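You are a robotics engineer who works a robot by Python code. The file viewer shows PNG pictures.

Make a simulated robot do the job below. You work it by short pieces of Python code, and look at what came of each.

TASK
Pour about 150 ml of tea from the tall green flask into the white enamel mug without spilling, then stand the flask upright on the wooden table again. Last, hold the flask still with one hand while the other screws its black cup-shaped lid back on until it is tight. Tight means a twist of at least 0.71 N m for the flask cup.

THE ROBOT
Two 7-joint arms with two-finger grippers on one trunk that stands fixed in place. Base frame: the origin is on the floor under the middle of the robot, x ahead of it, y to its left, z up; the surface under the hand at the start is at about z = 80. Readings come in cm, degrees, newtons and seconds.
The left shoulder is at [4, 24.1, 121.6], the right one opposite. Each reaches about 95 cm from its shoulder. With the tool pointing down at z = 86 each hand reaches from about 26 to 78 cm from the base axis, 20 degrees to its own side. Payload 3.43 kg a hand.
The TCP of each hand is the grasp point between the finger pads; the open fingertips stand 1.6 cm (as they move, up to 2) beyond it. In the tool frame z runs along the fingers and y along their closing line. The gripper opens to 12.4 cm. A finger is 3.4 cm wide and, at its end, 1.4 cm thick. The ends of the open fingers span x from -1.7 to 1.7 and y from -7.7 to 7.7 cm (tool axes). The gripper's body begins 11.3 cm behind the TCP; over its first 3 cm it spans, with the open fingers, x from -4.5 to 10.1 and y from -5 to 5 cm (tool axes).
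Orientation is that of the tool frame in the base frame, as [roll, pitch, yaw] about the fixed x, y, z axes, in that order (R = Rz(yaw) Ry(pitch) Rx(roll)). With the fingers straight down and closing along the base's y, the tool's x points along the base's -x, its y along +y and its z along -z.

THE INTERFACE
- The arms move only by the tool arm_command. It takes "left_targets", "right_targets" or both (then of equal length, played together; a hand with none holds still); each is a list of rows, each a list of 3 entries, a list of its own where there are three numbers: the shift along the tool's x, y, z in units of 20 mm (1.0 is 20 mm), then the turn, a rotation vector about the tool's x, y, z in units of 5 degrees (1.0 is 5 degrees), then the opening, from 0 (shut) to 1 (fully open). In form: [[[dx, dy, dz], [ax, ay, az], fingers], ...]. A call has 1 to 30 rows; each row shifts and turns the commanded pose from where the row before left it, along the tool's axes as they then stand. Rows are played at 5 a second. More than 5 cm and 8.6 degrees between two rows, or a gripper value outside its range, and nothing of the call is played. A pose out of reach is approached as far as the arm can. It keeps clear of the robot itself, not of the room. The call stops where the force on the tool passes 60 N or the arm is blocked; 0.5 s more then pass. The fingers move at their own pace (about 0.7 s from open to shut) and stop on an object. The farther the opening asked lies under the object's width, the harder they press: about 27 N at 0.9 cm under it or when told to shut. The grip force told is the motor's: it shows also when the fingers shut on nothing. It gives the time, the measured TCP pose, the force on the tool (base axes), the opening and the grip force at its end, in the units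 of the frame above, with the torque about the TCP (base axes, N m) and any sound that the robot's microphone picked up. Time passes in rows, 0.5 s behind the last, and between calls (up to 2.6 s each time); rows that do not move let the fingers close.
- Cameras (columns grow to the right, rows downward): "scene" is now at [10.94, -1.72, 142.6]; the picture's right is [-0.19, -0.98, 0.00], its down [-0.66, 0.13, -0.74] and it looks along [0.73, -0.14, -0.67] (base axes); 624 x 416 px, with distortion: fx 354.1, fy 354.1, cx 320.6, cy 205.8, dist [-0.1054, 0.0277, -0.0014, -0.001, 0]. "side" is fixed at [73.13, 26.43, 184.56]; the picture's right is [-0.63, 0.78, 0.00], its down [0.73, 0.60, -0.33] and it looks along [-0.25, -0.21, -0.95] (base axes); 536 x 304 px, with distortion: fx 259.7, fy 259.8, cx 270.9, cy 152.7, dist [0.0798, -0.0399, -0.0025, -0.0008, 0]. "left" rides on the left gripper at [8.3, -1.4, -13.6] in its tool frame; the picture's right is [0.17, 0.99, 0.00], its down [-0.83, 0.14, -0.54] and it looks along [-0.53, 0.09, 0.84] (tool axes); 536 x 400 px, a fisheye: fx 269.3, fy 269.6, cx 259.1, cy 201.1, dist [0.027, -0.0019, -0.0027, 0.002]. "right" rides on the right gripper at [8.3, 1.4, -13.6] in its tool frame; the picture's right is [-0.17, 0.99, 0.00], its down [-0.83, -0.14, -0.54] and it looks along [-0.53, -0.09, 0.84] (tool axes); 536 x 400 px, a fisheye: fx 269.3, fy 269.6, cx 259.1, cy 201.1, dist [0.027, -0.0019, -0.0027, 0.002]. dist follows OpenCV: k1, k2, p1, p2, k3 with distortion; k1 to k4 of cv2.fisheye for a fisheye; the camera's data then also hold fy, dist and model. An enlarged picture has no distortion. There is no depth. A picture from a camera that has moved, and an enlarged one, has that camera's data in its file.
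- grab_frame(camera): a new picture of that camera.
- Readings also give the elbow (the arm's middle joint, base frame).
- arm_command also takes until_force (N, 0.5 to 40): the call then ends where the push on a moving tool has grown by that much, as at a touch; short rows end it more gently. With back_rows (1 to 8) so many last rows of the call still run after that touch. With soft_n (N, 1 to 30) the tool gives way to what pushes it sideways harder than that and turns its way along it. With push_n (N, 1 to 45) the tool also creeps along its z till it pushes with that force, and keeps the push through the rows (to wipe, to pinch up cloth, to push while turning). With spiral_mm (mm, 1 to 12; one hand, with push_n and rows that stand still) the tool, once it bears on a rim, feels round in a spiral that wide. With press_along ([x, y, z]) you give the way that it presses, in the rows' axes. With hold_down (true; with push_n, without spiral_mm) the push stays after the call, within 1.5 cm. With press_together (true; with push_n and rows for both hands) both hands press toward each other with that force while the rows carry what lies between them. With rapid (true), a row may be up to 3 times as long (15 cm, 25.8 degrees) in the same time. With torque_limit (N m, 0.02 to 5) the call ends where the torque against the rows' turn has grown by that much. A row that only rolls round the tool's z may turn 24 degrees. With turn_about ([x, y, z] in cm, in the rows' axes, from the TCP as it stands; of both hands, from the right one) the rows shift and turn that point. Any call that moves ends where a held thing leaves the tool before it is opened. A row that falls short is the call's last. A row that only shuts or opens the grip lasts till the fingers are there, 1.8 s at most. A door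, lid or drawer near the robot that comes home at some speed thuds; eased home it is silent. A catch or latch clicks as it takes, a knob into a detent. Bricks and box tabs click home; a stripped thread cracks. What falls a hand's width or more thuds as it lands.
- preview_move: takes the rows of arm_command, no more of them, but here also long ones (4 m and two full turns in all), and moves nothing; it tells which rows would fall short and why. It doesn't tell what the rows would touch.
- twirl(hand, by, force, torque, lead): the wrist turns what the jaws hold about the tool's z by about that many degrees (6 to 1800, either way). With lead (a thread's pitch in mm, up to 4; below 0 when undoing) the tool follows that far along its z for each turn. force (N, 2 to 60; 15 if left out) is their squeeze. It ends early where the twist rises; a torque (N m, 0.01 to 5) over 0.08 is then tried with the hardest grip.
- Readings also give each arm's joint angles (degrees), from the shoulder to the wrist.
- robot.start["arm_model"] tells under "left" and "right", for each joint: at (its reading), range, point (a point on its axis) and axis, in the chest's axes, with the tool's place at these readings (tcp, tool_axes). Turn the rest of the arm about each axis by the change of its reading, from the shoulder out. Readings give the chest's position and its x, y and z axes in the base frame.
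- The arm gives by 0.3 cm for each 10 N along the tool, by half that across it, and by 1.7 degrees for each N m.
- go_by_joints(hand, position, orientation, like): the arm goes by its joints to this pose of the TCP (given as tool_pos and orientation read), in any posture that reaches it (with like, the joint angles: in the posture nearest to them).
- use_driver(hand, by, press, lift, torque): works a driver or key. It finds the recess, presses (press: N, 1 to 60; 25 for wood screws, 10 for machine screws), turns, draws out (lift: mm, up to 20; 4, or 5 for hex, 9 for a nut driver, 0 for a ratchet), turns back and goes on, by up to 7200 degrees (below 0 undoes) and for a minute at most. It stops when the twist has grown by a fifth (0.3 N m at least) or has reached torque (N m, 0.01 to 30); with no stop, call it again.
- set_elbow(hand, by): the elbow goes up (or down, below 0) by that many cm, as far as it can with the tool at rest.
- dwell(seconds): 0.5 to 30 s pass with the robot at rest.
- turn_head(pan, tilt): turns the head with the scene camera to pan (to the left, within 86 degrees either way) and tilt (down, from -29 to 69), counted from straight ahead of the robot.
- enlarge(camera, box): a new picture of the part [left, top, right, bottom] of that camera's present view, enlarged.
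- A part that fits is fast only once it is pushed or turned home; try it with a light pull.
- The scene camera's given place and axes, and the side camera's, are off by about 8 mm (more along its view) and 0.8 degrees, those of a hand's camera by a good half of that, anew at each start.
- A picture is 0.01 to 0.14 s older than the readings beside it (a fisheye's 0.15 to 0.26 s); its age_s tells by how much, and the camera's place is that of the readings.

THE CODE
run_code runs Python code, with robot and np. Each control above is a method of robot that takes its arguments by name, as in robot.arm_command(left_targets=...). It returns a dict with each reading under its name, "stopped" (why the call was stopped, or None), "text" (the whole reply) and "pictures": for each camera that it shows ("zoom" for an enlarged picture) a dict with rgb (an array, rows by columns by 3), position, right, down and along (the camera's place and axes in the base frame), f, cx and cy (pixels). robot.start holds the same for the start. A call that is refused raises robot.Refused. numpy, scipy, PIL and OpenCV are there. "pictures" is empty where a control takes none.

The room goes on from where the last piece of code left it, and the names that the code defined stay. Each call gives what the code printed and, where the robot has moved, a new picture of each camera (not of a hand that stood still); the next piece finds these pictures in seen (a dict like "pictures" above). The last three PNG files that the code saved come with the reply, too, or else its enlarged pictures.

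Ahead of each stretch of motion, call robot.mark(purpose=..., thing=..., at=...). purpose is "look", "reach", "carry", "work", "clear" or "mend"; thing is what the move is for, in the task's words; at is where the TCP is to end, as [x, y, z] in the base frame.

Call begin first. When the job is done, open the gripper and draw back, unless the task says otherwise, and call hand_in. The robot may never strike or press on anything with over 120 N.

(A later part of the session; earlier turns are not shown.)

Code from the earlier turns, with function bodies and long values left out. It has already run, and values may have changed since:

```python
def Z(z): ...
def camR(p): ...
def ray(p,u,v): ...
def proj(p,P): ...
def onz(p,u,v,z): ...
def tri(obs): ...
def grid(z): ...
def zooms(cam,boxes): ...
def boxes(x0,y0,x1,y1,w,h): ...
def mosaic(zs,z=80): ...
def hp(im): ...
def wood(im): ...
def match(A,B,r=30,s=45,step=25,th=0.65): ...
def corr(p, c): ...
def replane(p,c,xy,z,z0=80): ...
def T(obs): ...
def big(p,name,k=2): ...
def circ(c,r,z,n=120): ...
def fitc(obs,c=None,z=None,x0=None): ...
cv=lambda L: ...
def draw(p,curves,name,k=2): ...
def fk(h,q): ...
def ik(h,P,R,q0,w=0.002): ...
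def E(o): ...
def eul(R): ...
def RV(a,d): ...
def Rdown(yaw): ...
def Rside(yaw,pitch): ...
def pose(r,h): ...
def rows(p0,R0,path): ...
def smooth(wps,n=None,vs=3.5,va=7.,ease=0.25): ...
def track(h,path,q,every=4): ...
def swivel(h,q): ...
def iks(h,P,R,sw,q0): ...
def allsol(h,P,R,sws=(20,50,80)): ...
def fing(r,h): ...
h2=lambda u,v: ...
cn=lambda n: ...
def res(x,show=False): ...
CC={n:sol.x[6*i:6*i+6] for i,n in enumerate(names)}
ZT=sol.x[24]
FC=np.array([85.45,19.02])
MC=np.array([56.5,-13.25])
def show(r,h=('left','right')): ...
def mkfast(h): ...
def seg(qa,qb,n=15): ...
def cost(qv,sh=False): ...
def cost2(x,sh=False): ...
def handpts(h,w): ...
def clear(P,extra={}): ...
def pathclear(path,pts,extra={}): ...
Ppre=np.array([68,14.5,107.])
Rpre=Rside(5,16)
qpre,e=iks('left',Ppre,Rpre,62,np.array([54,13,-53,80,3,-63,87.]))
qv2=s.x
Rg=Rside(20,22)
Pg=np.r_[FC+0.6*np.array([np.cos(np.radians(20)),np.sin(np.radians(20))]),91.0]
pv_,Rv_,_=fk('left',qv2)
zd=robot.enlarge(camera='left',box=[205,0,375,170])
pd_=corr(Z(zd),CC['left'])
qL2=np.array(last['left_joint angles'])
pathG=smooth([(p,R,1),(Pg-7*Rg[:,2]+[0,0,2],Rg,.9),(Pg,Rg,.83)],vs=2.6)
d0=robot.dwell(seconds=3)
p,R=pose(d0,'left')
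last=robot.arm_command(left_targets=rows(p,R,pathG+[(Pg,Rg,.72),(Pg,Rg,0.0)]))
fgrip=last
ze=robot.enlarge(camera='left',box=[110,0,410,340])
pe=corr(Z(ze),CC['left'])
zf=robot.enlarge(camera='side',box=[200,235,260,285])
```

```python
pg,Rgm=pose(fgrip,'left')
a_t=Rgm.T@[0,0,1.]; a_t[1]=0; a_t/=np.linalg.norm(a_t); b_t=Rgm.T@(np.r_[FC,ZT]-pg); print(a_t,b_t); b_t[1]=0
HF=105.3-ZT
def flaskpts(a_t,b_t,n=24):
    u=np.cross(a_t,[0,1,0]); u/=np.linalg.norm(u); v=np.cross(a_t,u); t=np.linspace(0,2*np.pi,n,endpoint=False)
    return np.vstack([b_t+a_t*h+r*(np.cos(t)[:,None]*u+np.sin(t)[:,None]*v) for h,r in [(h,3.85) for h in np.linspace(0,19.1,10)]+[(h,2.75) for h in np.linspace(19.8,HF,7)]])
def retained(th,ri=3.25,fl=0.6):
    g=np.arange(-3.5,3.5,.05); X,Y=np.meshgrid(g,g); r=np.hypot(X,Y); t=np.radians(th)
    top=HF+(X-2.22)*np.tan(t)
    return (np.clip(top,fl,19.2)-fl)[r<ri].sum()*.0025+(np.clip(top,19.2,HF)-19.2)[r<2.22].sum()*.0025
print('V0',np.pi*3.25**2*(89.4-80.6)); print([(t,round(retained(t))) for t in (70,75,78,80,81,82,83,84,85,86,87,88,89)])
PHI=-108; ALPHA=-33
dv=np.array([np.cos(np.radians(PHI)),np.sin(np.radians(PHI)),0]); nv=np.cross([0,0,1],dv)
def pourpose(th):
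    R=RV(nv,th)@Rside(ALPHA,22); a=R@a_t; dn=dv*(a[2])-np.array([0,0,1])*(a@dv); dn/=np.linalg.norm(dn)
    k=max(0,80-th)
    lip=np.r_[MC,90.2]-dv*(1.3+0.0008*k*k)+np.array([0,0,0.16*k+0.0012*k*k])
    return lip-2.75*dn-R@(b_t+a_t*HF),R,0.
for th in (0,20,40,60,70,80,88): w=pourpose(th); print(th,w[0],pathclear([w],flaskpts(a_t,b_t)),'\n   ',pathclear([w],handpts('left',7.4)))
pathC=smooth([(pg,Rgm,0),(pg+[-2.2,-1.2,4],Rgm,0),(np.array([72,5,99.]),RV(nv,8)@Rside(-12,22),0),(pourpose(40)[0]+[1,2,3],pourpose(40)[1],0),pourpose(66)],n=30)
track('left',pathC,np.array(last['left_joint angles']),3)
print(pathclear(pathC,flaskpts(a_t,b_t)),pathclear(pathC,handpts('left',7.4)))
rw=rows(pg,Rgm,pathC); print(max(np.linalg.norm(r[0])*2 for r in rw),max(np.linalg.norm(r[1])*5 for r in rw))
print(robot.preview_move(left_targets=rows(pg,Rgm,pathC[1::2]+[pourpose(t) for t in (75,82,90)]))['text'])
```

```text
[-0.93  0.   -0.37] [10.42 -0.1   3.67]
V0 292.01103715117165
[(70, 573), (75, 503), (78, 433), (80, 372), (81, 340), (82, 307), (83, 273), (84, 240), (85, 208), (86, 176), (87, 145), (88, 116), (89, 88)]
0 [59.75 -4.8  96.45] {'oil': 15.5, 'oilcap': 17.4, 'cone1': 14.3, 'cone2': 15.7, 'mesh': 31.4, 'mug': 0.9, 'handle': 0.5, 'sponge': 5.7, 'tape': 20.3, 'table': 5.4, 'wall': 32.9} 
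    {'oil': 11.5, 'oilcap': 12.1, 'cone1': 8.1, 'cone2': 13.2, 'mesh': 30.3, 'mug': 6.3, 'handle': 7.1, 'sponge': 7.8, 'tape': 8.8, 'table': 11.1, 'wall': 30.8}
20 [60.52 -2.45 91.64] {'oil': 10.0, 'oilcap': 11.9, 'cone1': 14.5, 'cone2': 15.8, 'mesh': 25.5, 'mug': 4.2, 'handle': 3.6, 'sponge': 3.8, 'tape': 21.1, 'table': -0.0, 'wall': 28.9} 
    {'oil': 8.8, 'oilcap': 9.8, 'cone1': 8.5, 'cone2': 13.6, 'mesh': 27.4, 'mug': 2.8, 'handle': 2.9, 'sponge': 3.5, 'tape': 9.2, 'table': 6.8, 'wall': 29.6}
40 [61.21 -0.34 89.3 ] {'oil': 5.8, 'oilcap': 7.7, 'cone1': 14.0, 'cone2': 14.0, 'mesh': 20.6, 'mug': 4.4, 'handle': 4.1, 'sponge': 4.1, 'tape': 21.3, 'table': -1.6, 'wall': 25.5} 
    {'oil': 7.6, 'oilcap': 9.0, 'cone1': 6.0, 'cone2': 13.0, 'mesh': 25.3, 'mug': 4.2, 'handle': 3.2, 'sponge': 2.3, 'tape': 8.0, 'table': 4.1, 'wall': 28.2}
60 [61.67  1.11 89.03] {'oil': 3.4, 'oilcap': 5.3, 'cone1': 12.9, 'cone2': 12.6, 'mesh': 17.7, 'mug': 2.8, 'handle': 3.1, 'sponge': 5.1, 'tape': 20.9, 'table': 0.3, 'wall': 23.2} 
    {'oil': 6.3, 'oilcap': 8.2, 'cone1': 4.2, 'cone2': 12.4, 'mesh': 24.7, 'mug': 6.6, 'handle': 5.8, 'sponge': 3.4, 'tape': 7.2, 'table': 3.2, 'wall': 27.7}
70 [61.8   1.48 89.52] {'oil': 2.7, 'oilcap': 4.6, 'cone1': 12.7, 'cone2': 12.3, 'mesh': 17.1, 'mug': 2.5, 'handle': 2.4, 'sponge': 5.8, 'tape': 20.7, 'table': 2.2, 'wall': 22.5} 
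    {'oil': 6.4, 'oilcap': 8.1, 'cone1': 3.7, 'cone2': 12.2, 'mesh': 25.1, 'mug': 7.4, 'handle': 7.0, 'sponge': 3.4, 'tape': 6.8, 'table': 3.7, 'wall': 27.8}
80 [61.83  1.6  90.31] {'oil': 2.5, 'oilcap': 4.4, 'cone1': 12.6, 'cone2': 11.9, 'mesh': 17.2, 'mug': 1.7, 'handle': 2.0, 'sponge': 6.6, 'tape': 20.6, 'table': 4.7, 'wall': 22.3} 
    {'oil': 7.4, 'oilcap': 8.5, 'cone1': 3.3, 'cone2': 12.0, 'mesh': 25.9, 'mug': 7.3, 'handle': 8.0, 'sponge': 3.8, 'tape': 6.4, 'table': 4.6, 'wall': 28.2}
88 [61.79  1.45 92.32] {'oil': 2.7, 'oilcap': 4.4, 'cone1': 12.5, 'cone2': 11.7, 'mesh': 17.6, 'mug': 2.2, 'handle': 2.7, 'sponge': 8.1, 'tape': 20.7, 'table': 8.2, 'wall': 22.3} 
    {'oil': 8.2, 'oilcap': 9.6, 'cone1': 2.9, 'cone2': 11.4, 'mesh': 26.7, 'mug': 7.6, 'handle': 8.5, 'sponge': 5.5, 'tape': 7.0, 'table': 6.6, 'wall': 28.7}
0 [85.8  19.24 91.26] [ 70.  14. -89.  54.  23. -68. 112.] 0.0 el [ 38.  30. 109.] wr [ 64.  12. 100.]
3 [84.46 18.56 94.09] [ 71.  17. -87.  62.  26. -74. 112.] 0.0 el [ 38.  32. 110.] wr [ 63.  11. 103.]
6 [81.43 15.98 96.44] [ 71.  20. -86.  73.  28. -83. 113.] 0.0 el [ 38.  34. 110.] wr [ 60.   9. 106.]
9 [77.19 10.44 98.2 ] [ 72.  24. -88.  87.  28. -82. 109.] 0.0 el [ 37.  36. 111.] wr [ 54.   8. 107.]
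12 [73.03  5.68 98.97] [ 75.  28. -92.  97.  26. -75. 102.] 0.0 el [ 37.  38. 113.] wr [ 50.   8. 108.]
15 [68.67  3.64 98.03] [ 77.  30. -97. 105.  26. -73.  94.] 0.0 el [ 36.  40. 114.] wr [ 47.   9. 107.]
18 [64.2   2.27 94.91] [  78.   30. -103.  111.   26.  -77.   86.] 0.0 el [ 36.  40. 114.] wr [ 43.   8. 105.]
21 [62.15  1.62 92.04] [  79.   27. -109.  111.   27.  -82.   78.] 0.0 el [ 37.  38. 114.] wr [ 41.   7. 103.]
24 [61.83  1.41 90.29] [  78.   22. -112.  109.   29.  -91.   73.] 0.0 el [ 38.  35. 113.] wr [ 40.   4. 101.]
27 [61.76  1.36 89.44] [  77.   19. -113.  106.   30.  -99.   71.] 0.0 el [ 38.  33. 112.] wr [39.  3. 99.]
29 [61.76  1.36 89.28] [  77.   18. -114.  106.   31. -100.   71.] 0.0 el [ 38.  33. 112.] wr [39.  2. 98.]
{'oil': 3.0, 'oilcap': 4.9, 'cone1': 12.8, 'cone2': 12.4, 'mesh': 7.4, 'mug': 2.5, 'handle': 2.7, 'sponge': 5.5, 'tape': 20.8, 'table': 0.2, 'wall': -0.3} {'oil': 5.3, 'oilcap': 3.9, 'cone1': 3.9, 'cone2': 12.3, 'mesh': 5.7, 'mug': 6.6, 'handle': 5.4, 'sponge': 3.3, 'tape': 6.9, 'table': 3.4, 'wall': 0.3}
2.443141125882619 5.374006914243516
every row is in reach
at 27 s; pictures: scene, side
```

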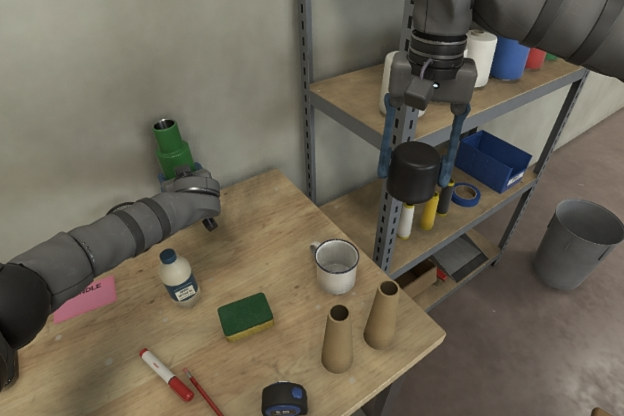

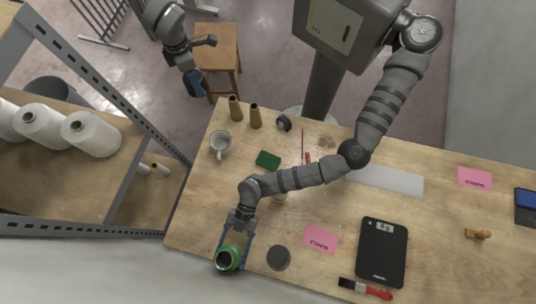

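```python
def setphi(ph,al):
    global PHI,ALPHA,dv,nv
    PHI,ALPHA=ph,al; dv=np.array([np.cos(np.radians(PHI)),np.sin(np.radians(PHI)),0]); nv=np.cross([0,0,1],dv)
def pourpose(th):
    R=RV(nv,th)@Rside(ALPHA,22); a=R@a_t; dn=dv*(a[2])-np.array([0,0,1])*(a@dv); dn/=np.linalg.norm(dn)
    k=max(0,80-th)
    lip=np.r_[MC,90.2]-dv*(1.3+0.0012*k*k)+np.array([0,0,0.16*k])
    p=lip-2.75*dn-R@(b_t+a_t*HF); low=(p+flaskpts(a_t,b_t)@R.T)[:,2].min(); p[2]+=max(0,83.3-low)
    return p,R,0.
HP=handpts('left',7.4); t=np.linspace(0,2*np.pi,16); HP=np.vstack([HP]+[np.c_[7*np.cos(t),7*np.sin(t),np.full(16,z)] for z in (-22,-27)])
for ph in (-108,-112,-116,-120):
    for psi in (15,22,30):
        setphi(ph,ph+90-psi); W=[pourpose(t) for t in (50,65,80,88)]; c=pathclear(W,np.vstack([HP,flaskpts(a_t,b_t)])); print(ph,psi,{k:v for k,v in c.items() if v<7})
```

```text
-108 15 {'oil': 2.5, 'oilcap': 4.4, 'cone1': 0.8, 'mug': 1.7, 'handle': 2.0, 'sponge': 3.8, 'tape': 4.7, 'table': 3.3}
-108 22 {'oil': 2.5, 'oilcap': 4.4, 'cone1': 1.8, 'mug': 1.7, 'handle': 2.1, 'sponge': 4.2, 'tape': 6.8, 'table': 3.3}
-108 30 {'oil': 2.5, 'oilcap': 4.4, 'cone1': 3.3, 'mug': 1.7, 'handle': 2.0, 'sponge': 4.7, 'table': 3.3}
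-112 15 {'oil': 4.0, 'oilcap': 5.9, 'cone1': 1.9, 'mug': 1.7, 'handle': 1.7, 'sponge': 4.0, 'tape': 4.9, 'table': 3.3}
-112 22 {'oil': 4.0, 'oilcap': 5.6, 'cone1': 3.0, 'mug': 1.7, 'handle': 1.8, 'sponge': 4.7, 'table': 3.3}
-112 30 {'oil': 4.0, 'oilcap': 4.8, 'cone1': 4.1, 'mug': 1.7, 'handle': 1.7, 'sponge': 5.3, 'table': 3.3}
-116 15 {'oil': 4.1, 'oilcap': 5.0, 'cone1': 3.1, 'mug': 1.7, 'handle': 1.5, 'sponge': 4.4, 'tape': 5.1, 'table': 3.3}
-116 22 {'oil': 4.2, 'oilcap': 4.4, 'cone1': 4.1, 'mug': 1.7, 'handle': 1.5, 'sponge': 5.1, 'table': 3.3}
-116 30 {'oil': 4.2, 'oilcap': 3.9, 'cone1': 5.0, 'mug': 1.7, 'handle': 1.5, 'sponge': 5.9, 'table': 3.3}
-120 15 {'oil': 3.2, 'oilcap': 4.0, 'cone1': 4.3, 'mug': 1.7, 'handle': 1.3, 'sponge': 4.6, 'tape': 5.8, 'table': 3.3}
-120 22 {'oil': 3.0, 'oilcap': 3.6, 'cone1': 5.0, 'mug': 1.7, 'handle': 1.2, 'sponge': 5.6, 'table': 3.3}
-120 30 {'oil': 3.3, 'oilcap': 3.7, 'cone1': 6.1, 'mug': 1.7, 'handle': 1.3, 'sponge': 6.5, 'table': 3.3}
at 27 s; pictures: none, as the robot has not moved
```

```python
setphi(-116,-48)
w40=pourpose(38)
pathC=smooth([(pg,Rgm,0),(pg+[-2.2,-1.2,4],Rgm,0),(np.array([73,4,99.]),RV(nv,8)@Rside(-14,22),0),(w40[0]+[2,1,2],RV(nv,38)@Rside(-42,22),0),pourpose(64)],n=30,ease=.2)
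track('left',pathC,np.array(last['left_joint angles']),3)
print(pathclear(pathC[4:],flaskpts(a_t,b_t)),pathclear(pathC,handpts('left',7.4)),pathclear(pathC,HP),sep='\n')
print(robot.preview_move(left_targets=rows(pg,Rgm,pathC[1::2]+[pourpose(t) for t in (75,82,90)]))['text'])
```

```text
0 [85.78 19.23 91.29] [ 70.  14. -89.  54.  23. -68. 112.] 0.0 el [ 38.  30. 109.] wr [ 64.  12. 100.]
3 [84.16 18.39 94.55] [ 72.  17. -87.  63.  26. -76. 112.] 0.0 el [ 38.  32. 110.] wr [ 63.  11. 104.]
6 [80.85 14.99 96.81] [ 72.  20. -86.  75.  28. -83. 113.] 0.0 el [ 38.  34. 111.] wr [ 59.   9. 106.]
9 [77.23  9.36 98.32] [ 73.  24. -89.  87.  27. -79. 109.] 0.0 el [ 37.  36. 111.] wr [ 54.   8. 107.]
12 [73.82  4.68 98.97] [ 75.  27. -93.  95.  24. -71. 101.] 0.0 el [ 37.  38. 113.] wr [ 51.   8. 107.]
15 [70.47  2.49 98.71] [ 79.  29. -98. 102.  24. -66.  92.] 0.0 el [ 37.  39. 115.] wr [ 49.   9. 108.]
18 [67.18  0.9  97.64] [  83.   30. -104.  106.   25.  -63.   80.] 0.0 el [ 37.  40. 117.] wr [ 46.   9. 108.]
21 [65.08  0.31 96.15] [  88.   29. -111.  108.   27.  -61.   70.] 0.0 el [ 37.  39. 119.] wr [ 45.   9. 107.]
24 [64.03  0.35 93.73] [  89.   25. -116.  108.   29.  -68.   63.] 0.0 el [ 38.  37. 120.] wr [ 44.   8. 106.]
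27 [63.73  0.46 91.79] [  89.   22. -119.  107.   31.  -75.   60.] 0.0 el [ 39.  35. 119.] wr [ 43.   6. 104.]
29 [63.72  0.5  91.4 ] [  89.   21. -119.  107.   31.  -77.   60.] 0.0 el [ 39.  35. 119.] wr [ 43.   6. 103.]
{'oil': 5.9, 'oilcap': 7.8, 'cone1': 13.4, 'cone2': 13.0, 'mesh': 7.6, 'mug': 4.4, 'handle': 4.4, 'sponge': 8.7, 'tape': 22.6, 'table': 3.3, 'wall': 2.6}
{'oil': 4.3, 'oilcap': 3.9, 'cone1': 8.2, 'cone2': 15.2, 'mesh': 5.7, 'mug': 7.1, 'handle': 5.4, 'sponge': 6.5, 'tape': 13.3, 'table': 5.6, 'wall': 0.3}
{'oil': 4.3, 'oilcap': 3.9, 'cone1': 8.1, 'cone2': 15.2, 'mesh': 5.7, 'mug': 7.1, 'handle': 5.4, 'sponge': 6.5, 'tape': 11.3, 'table': 5.6, 'wall': 0.3}
every row is in reach
at 27 s; pictures: scene, side
```

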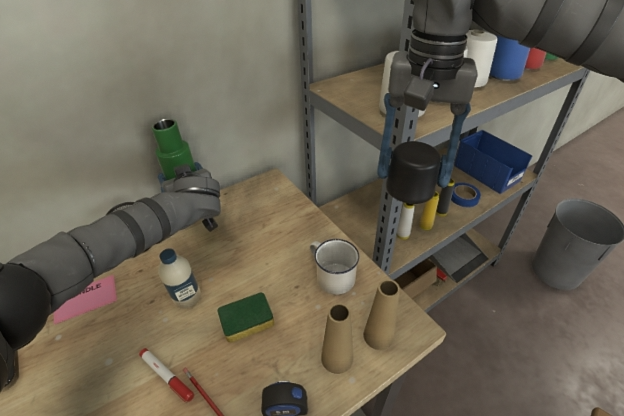

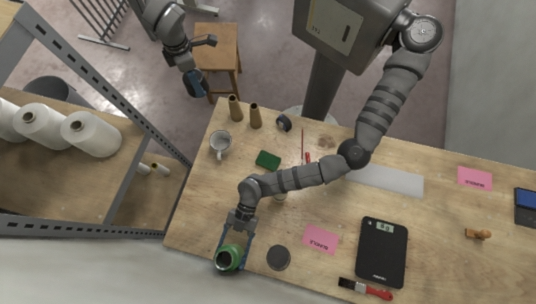

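```python
w40=pourpose(36)
pathC=smooth([(pg,Rgm,0),(pg+[-2.2,-1.2,4],Rgm,0),(np.array([73,4,99.]),RV(nv,8)@Rside(-14,22),0),(w40[0]+[2,1,2],RV(nv,36)@Rside(-42,22),0),pourpose(60)],n=30,ease=.2)
robot.mark(purpose='carry',thing='tall green flask',at=pathC[-1][0].tolist())
last=robot.arm_command(left_targets=rows(pg,Rgm,pathC)); show(last,'left')
last=robot.dwell(seconds=4); show(last,'left'); print(pathC[-1][0],eul(pathC[-1][1]))
def flaskcurves(r,a=None,b=None):
    a=a_t if a is None else a; b=b_t if b is None else b
    p,R=pose(r,'left'); u=np.cross(a,[0,1,0]); u/=np.linalg.norm(u); v=np.cross(a,u); t=np.linspace(0,2*np.pi,70)
    return [p+(b+a*h+rr*(np.cos(t)[:,None]*u+np.sin(t)[:,None]*v))@R.T for h,rr in [(0.1,3.85),(19.1,3.8),(HF,2.75),(HF,2.22)]]
zg=robot.enlarge(camera='scene',box=[240,185,380,300]); zh=robot.enlarge(camera='right',box=[290,20,480,160]); zi=robot.enlarge(camera='side',box=[185,120,285,215])
cs=flaskcurves(last)+[circ(MC,4.45,87.8)]
draw(corr(Z(zg),CC['scene']),cs,'a.png');draw(corr(Z(zh),CC['right']),cs,'b.png');draw(corr(Z(zi),CC['side']),cs,'c.png')
```

```text
t 33.1 stopped None
left_tool_pos: [63.85, 0.35, 91.97]
left_orientation: [121.1, 20.2, 85.9]
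left_wrist_force: [0.4, 0.8, -5.8]
left_torque: [-0.17, 0.02, -0.02]
left_width: 7.29
left_gripper_force: 26.8
left_joint angles: [89.2, 22.0, -118.7, 107.2, 30.6, -73.6, 61.4]
left_elbow: [39.14, 35.39, 119.48]
left joints allow a turn about the tool's z of: [260.0, -210.0]
t 37.1 stopped None
left_tool_pos: [63.83, 0.34, 91.95]
left_orientation: [121.1, 20.2, 86.0]
left_wrist_force: [-0.2, 0.2, -7.0]
left_mean force: [0.02, 0.03, -6.25]
left_torque: [-0.15, 0.04, 0.01]
left_width: 7.29
left_gripper_force: 26.5
left_joint angles: [89.2, 22.0, -118.7, 107.2, 30.7, -73.6, 61.4]
left_elbow: [39.14, 35.39, 119.48]
[63.66  0.37 91.96] [121.29  20.    85.69]
at 37 s; pictures: scene, left, side, a.png, b.png, c.png
```

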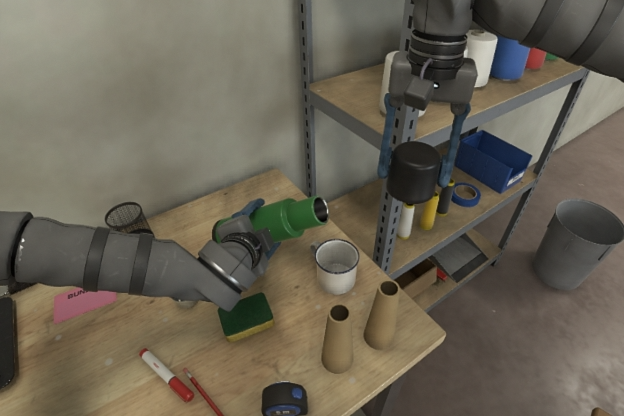

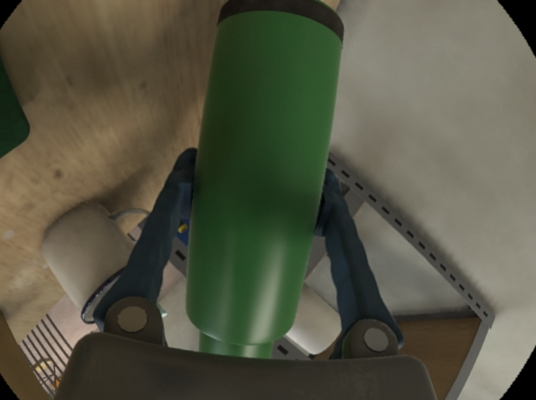

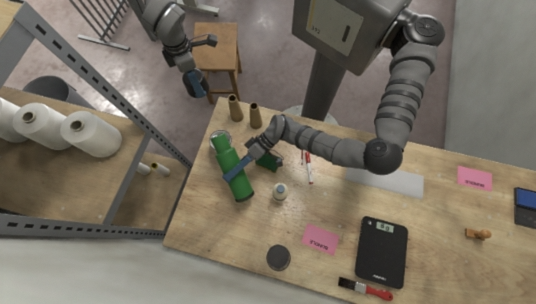

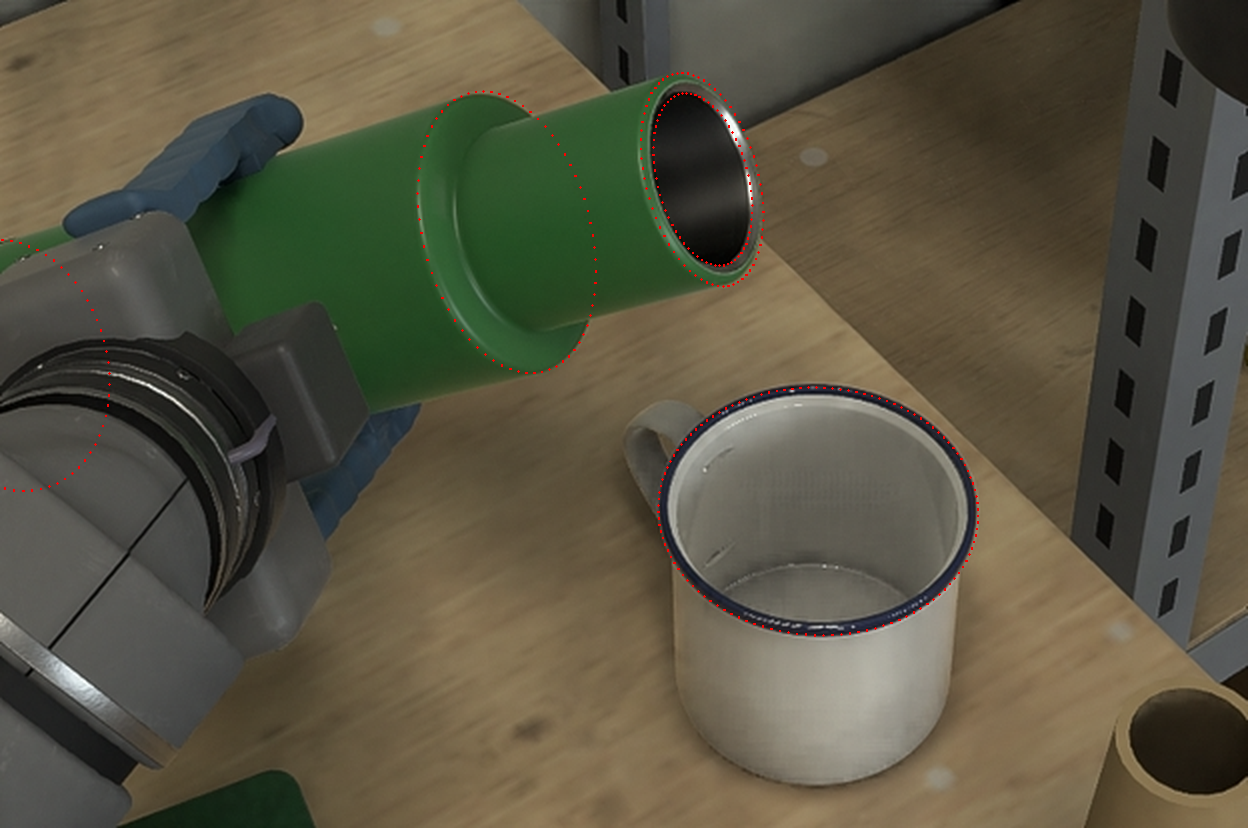

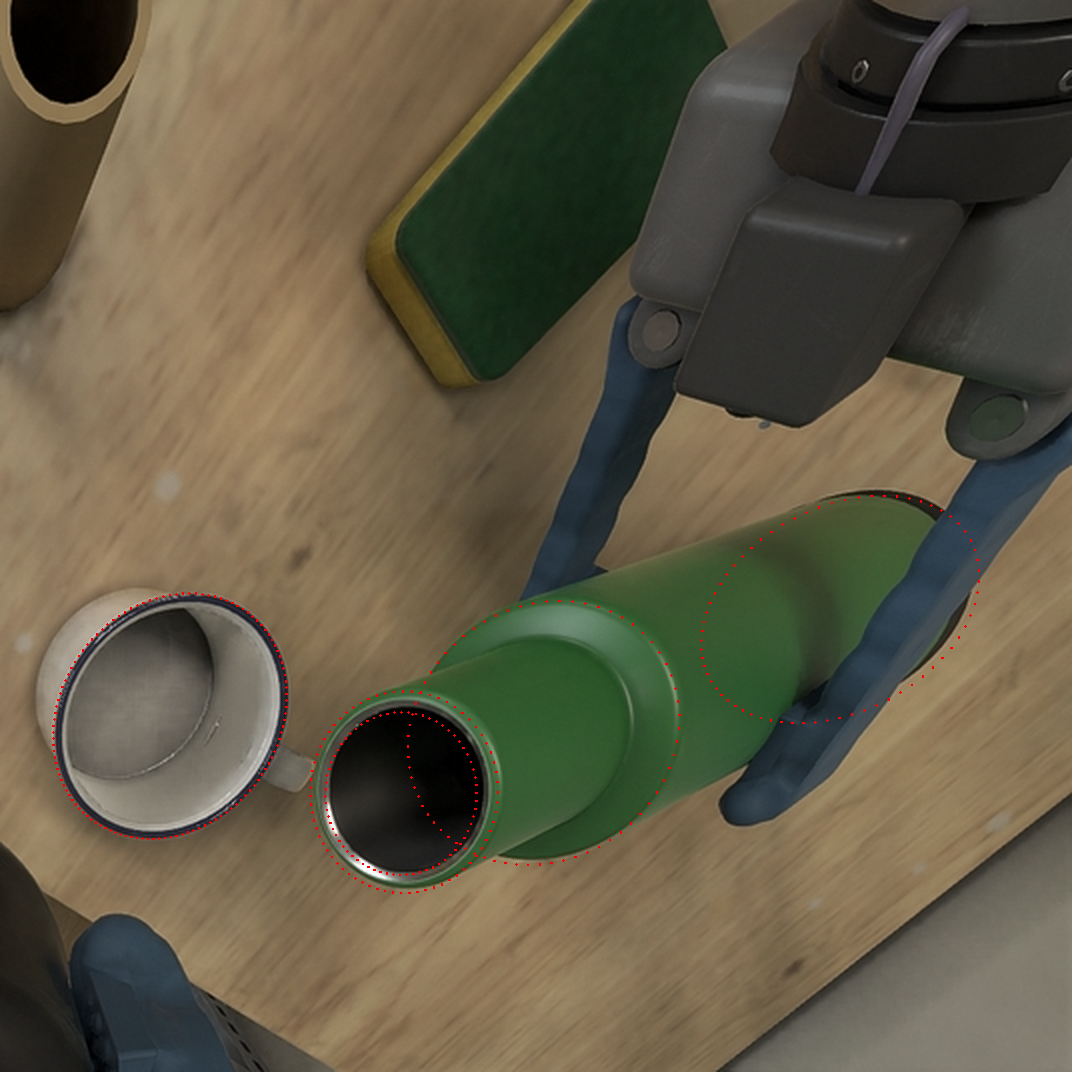

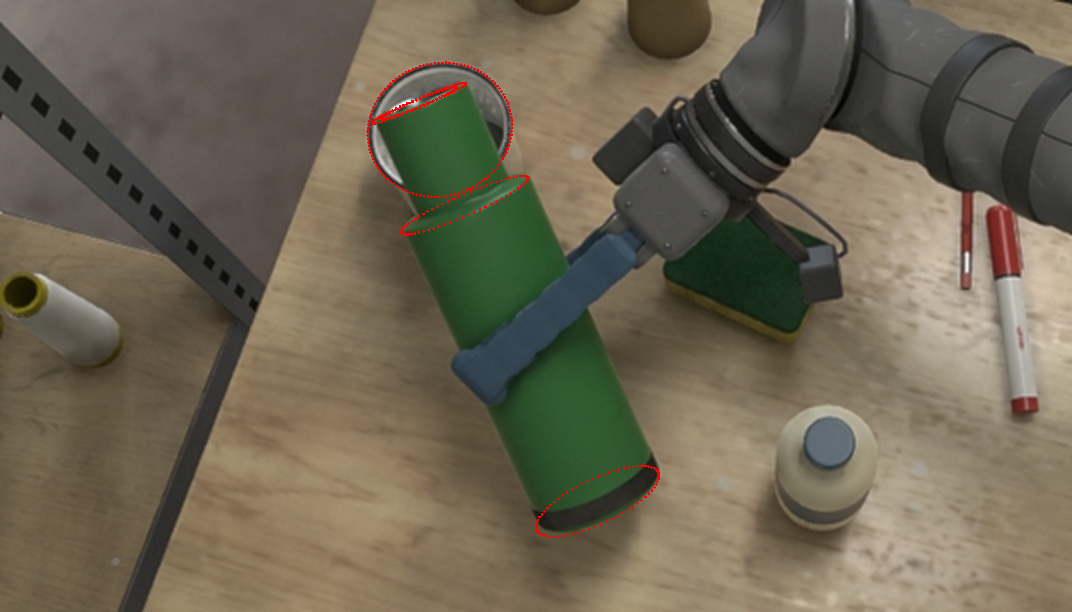

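```python
def tilt(r): p,R=pose(r,'left'); return np.degrees(np.arccos((R@a_t)[2]))
p,R=pose(last,'left'); n=22
ths=60+(81.5-60)*(1-(1-np.arange(1,n+1)/n)**2); ths[0]=61.
path=[pourpose(t) for t in ths]
robot.mark(purpose='work',thing='tea from the tall green flask into the white enamel mug',at=pourpose(87)[0].tolist())
last=robot.arm_command(left_targets=rows(p,R,path+[path[-1]]*6)); show(last,'left'); TH=81.5; print(tilt(last))
def lookmug(zs=()):
    global zg,zh
    zg=robot.enlarge(camera='scene',box=[290,215,380,300]); zh=robot.enlarge(camera='right',box=[295,55,395,145])
    cs=[circ(MC,3.85,z,50) for z in zs]
    draw(corr(Z(zg),CC['scene']),cs,'a.png');draw(corr(Z(zh),CC['right']),cs,'b.png')
lookmug()
```

```text
t 42.8 stopped None
left_tool_pos: [63.78, 0.65, 90.68]
left_orientation: [113.6, -0.2, 84.1]
left_wrist_force: [1.0, -0.7, -6.8]
left_mean force: [-0.12, -0.02, -6.14]
left_torque: [-0.07, 0.02, 0.03]
left_width: 7.29
left_gripper_force: 26.5
left_joint angles: [87.8, 14.9, -123.0, 104.2, 34.2, -90.4, 55.3]
left_elbow: [39.89, 31.02, 118.18]
left joints allow a turn about the tool's z of: [250.0, -220.0]
81.56219147885687
at 43 s; pictures: scene, left, side, a.png, b.png
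```

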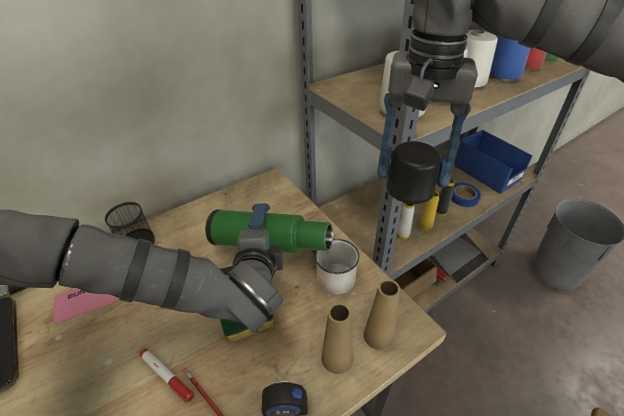

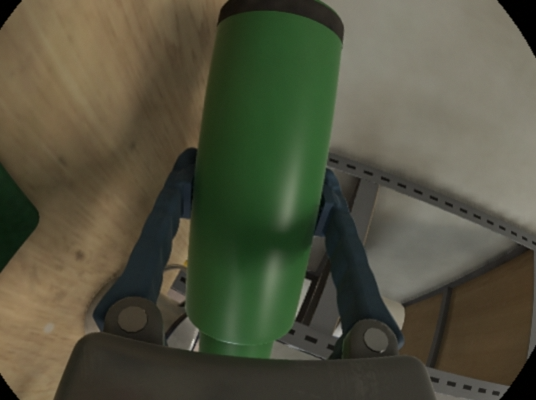

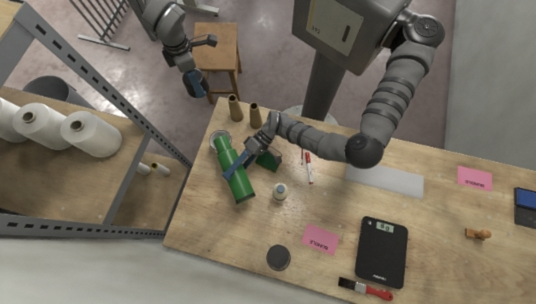

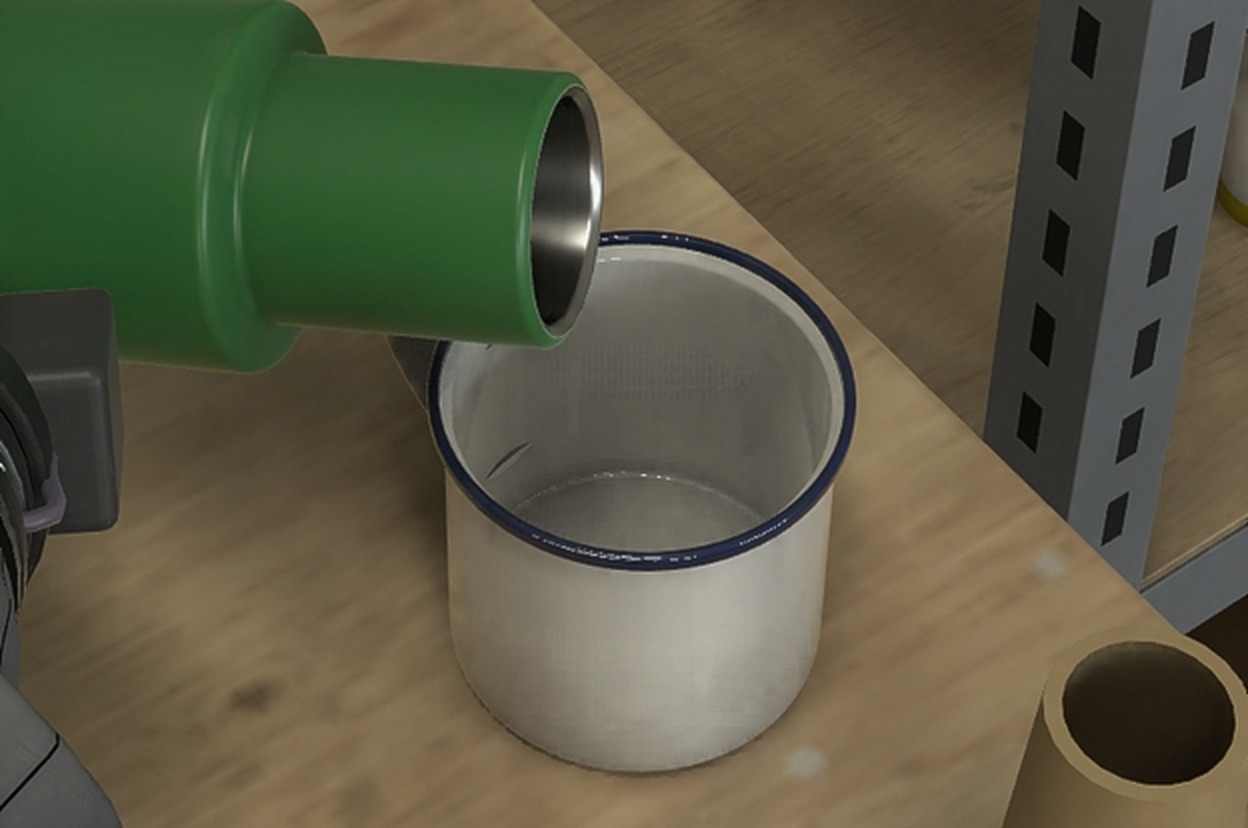

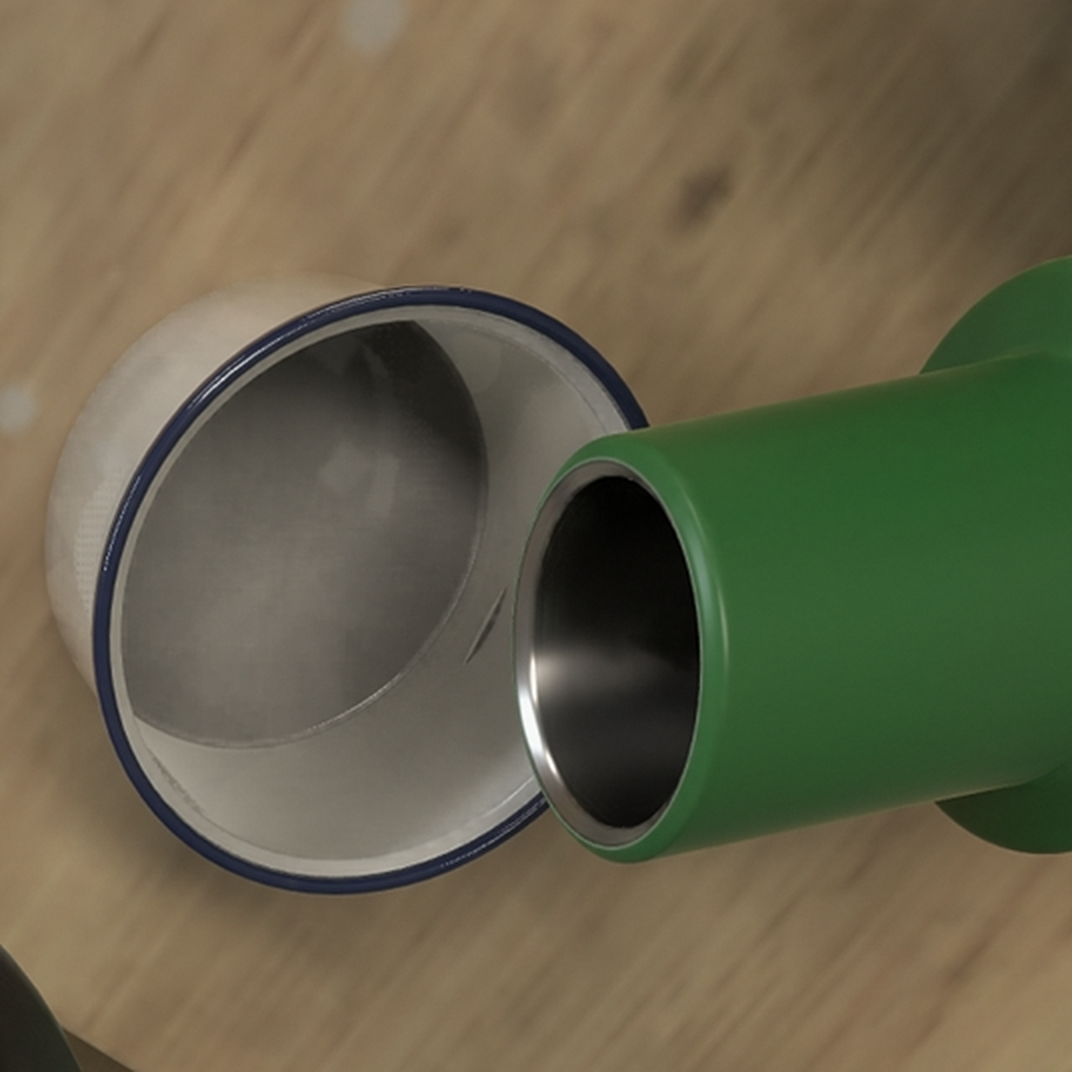

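```python
def tiltto(th,n,hold):
    global last,TH
    p,R,_=pourpose(TH); path=[pourpose(t) for t in np.linspace(TH,th,n+1)[1:]]
    rw=rows(p,R,path)+[[[0,0,0],[0,0,0],0.0]]*hold
    last=robot.arm_command(left_targets=rw); TH=th; show(last,'left'); print('tilt',tilt(last))
tiltto(85,8,8); lookmug()
```

```text
t 46.1 stopped None
left_tool_pos: [63.87, 0.73, 91.6]
left_orientation: [112.4, -3.5, 84.2]
left_wrist_force: [0.4, -0.2, -5.9]
left_mean force: [-0.01, 0.14, -6.27]
left_torque: [-0.04, 0.0, 0.04]
left_width: 7.29
left_gripper_force: 26.3
left_joint angles: [88.3, 14.3, -122.9, 104.5, 35.8, -93.4, 53.7]
left_elbow: [40.08, 30.65, 118.72]
left joints allow a turn about the tool's z of: [250.0, -220.0]
tilt 85.07326648751987
at 47 s; pictures: scene, left, side, a.png, b.png
```

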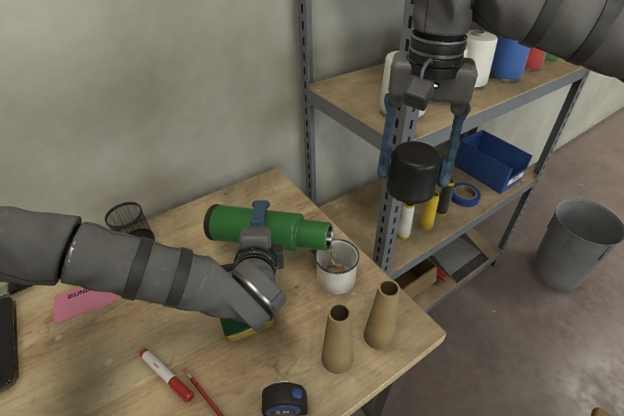

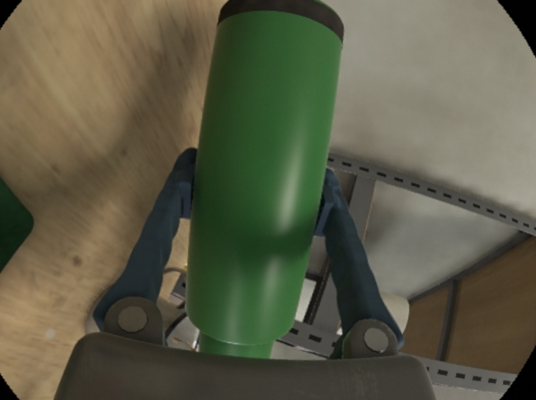

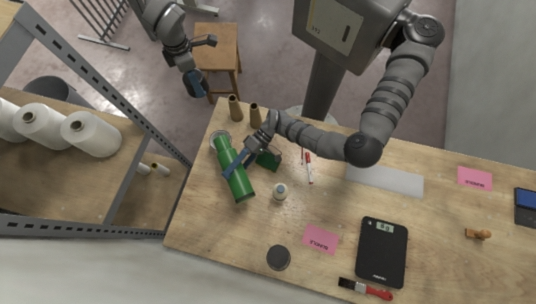

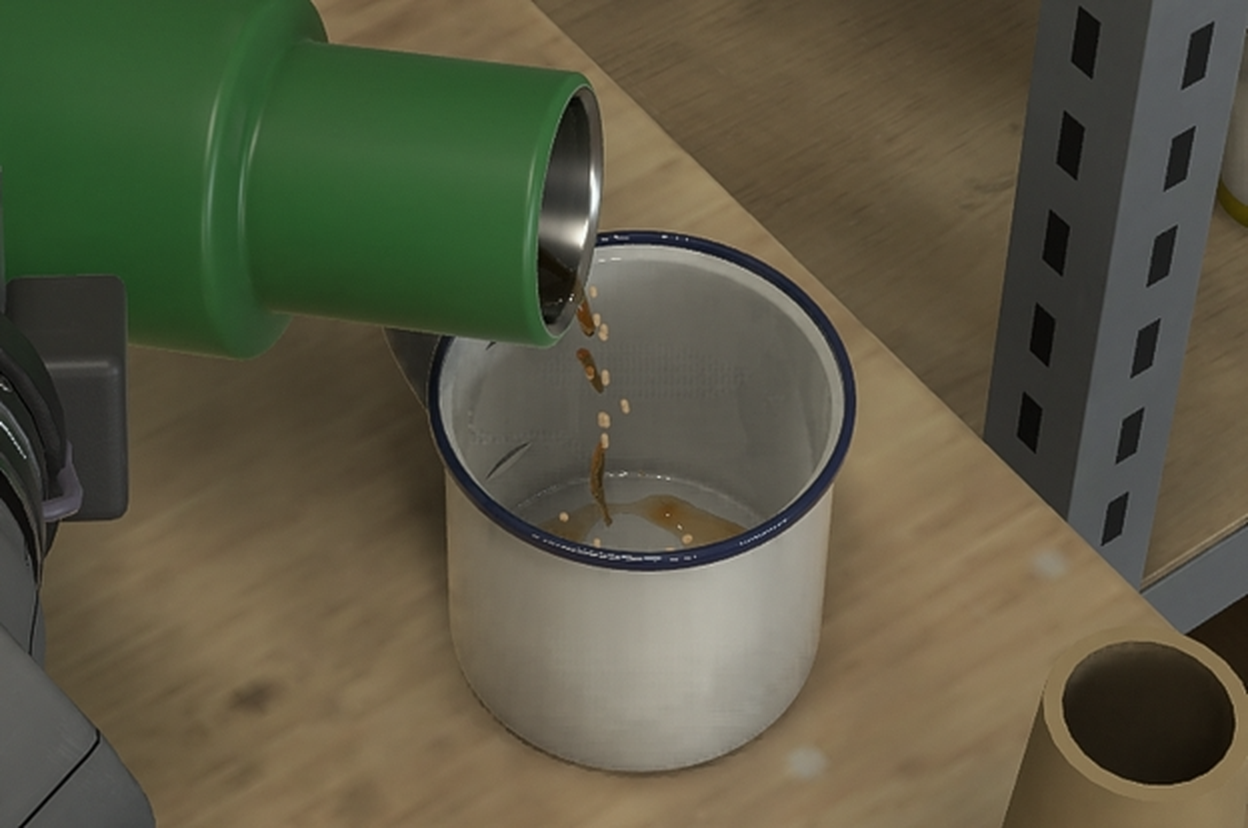

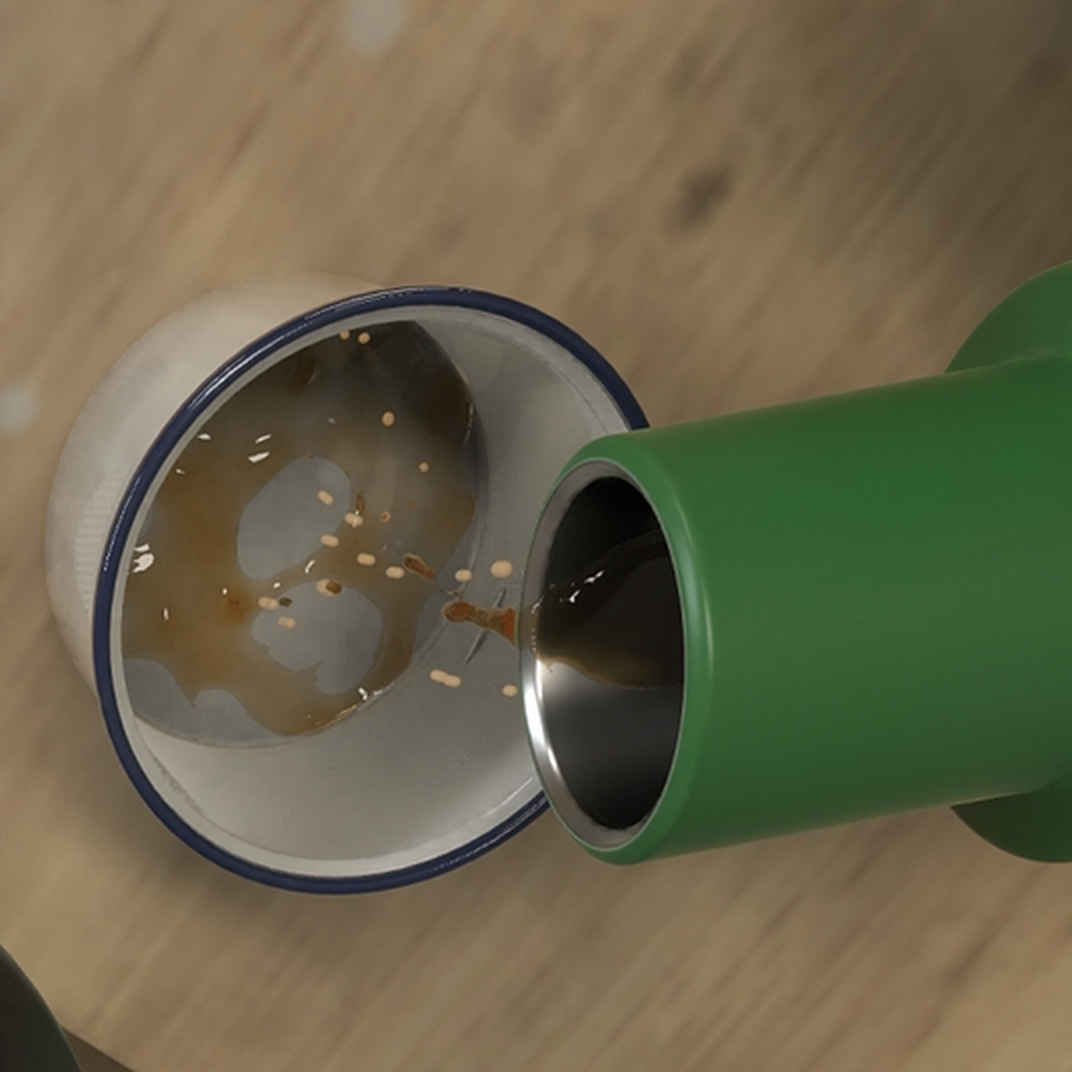

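```python
tiltto(87.3,8,10); lookmug([83.8])
```

```text
t 53.0 stopped None
left_tool_pos: [63.74, 0.71, 92.06]
left_orientation: [111.8, -5.8, 84.2]
left_wrist_force: [0.9, -0.5, -5.7]
left_mean force: [-0.06, 0.13, -5.73]
left_torque: [-0.03, 0.01, -0.02]
left_width: 7.29
left_gripper_force: 27.0
left_joint angles: [89.3, 13.5, -123.5, 104.9, 37.4, -95.3, 53.2]
left_elbow: [40.1, 30.05, 119.56]
left joints allow a turn about the tool's z of: [240.0, -220.0]
tilt 87.43764120214188
at 54 s; pictures: scene, left, side, a.png, b.png
```

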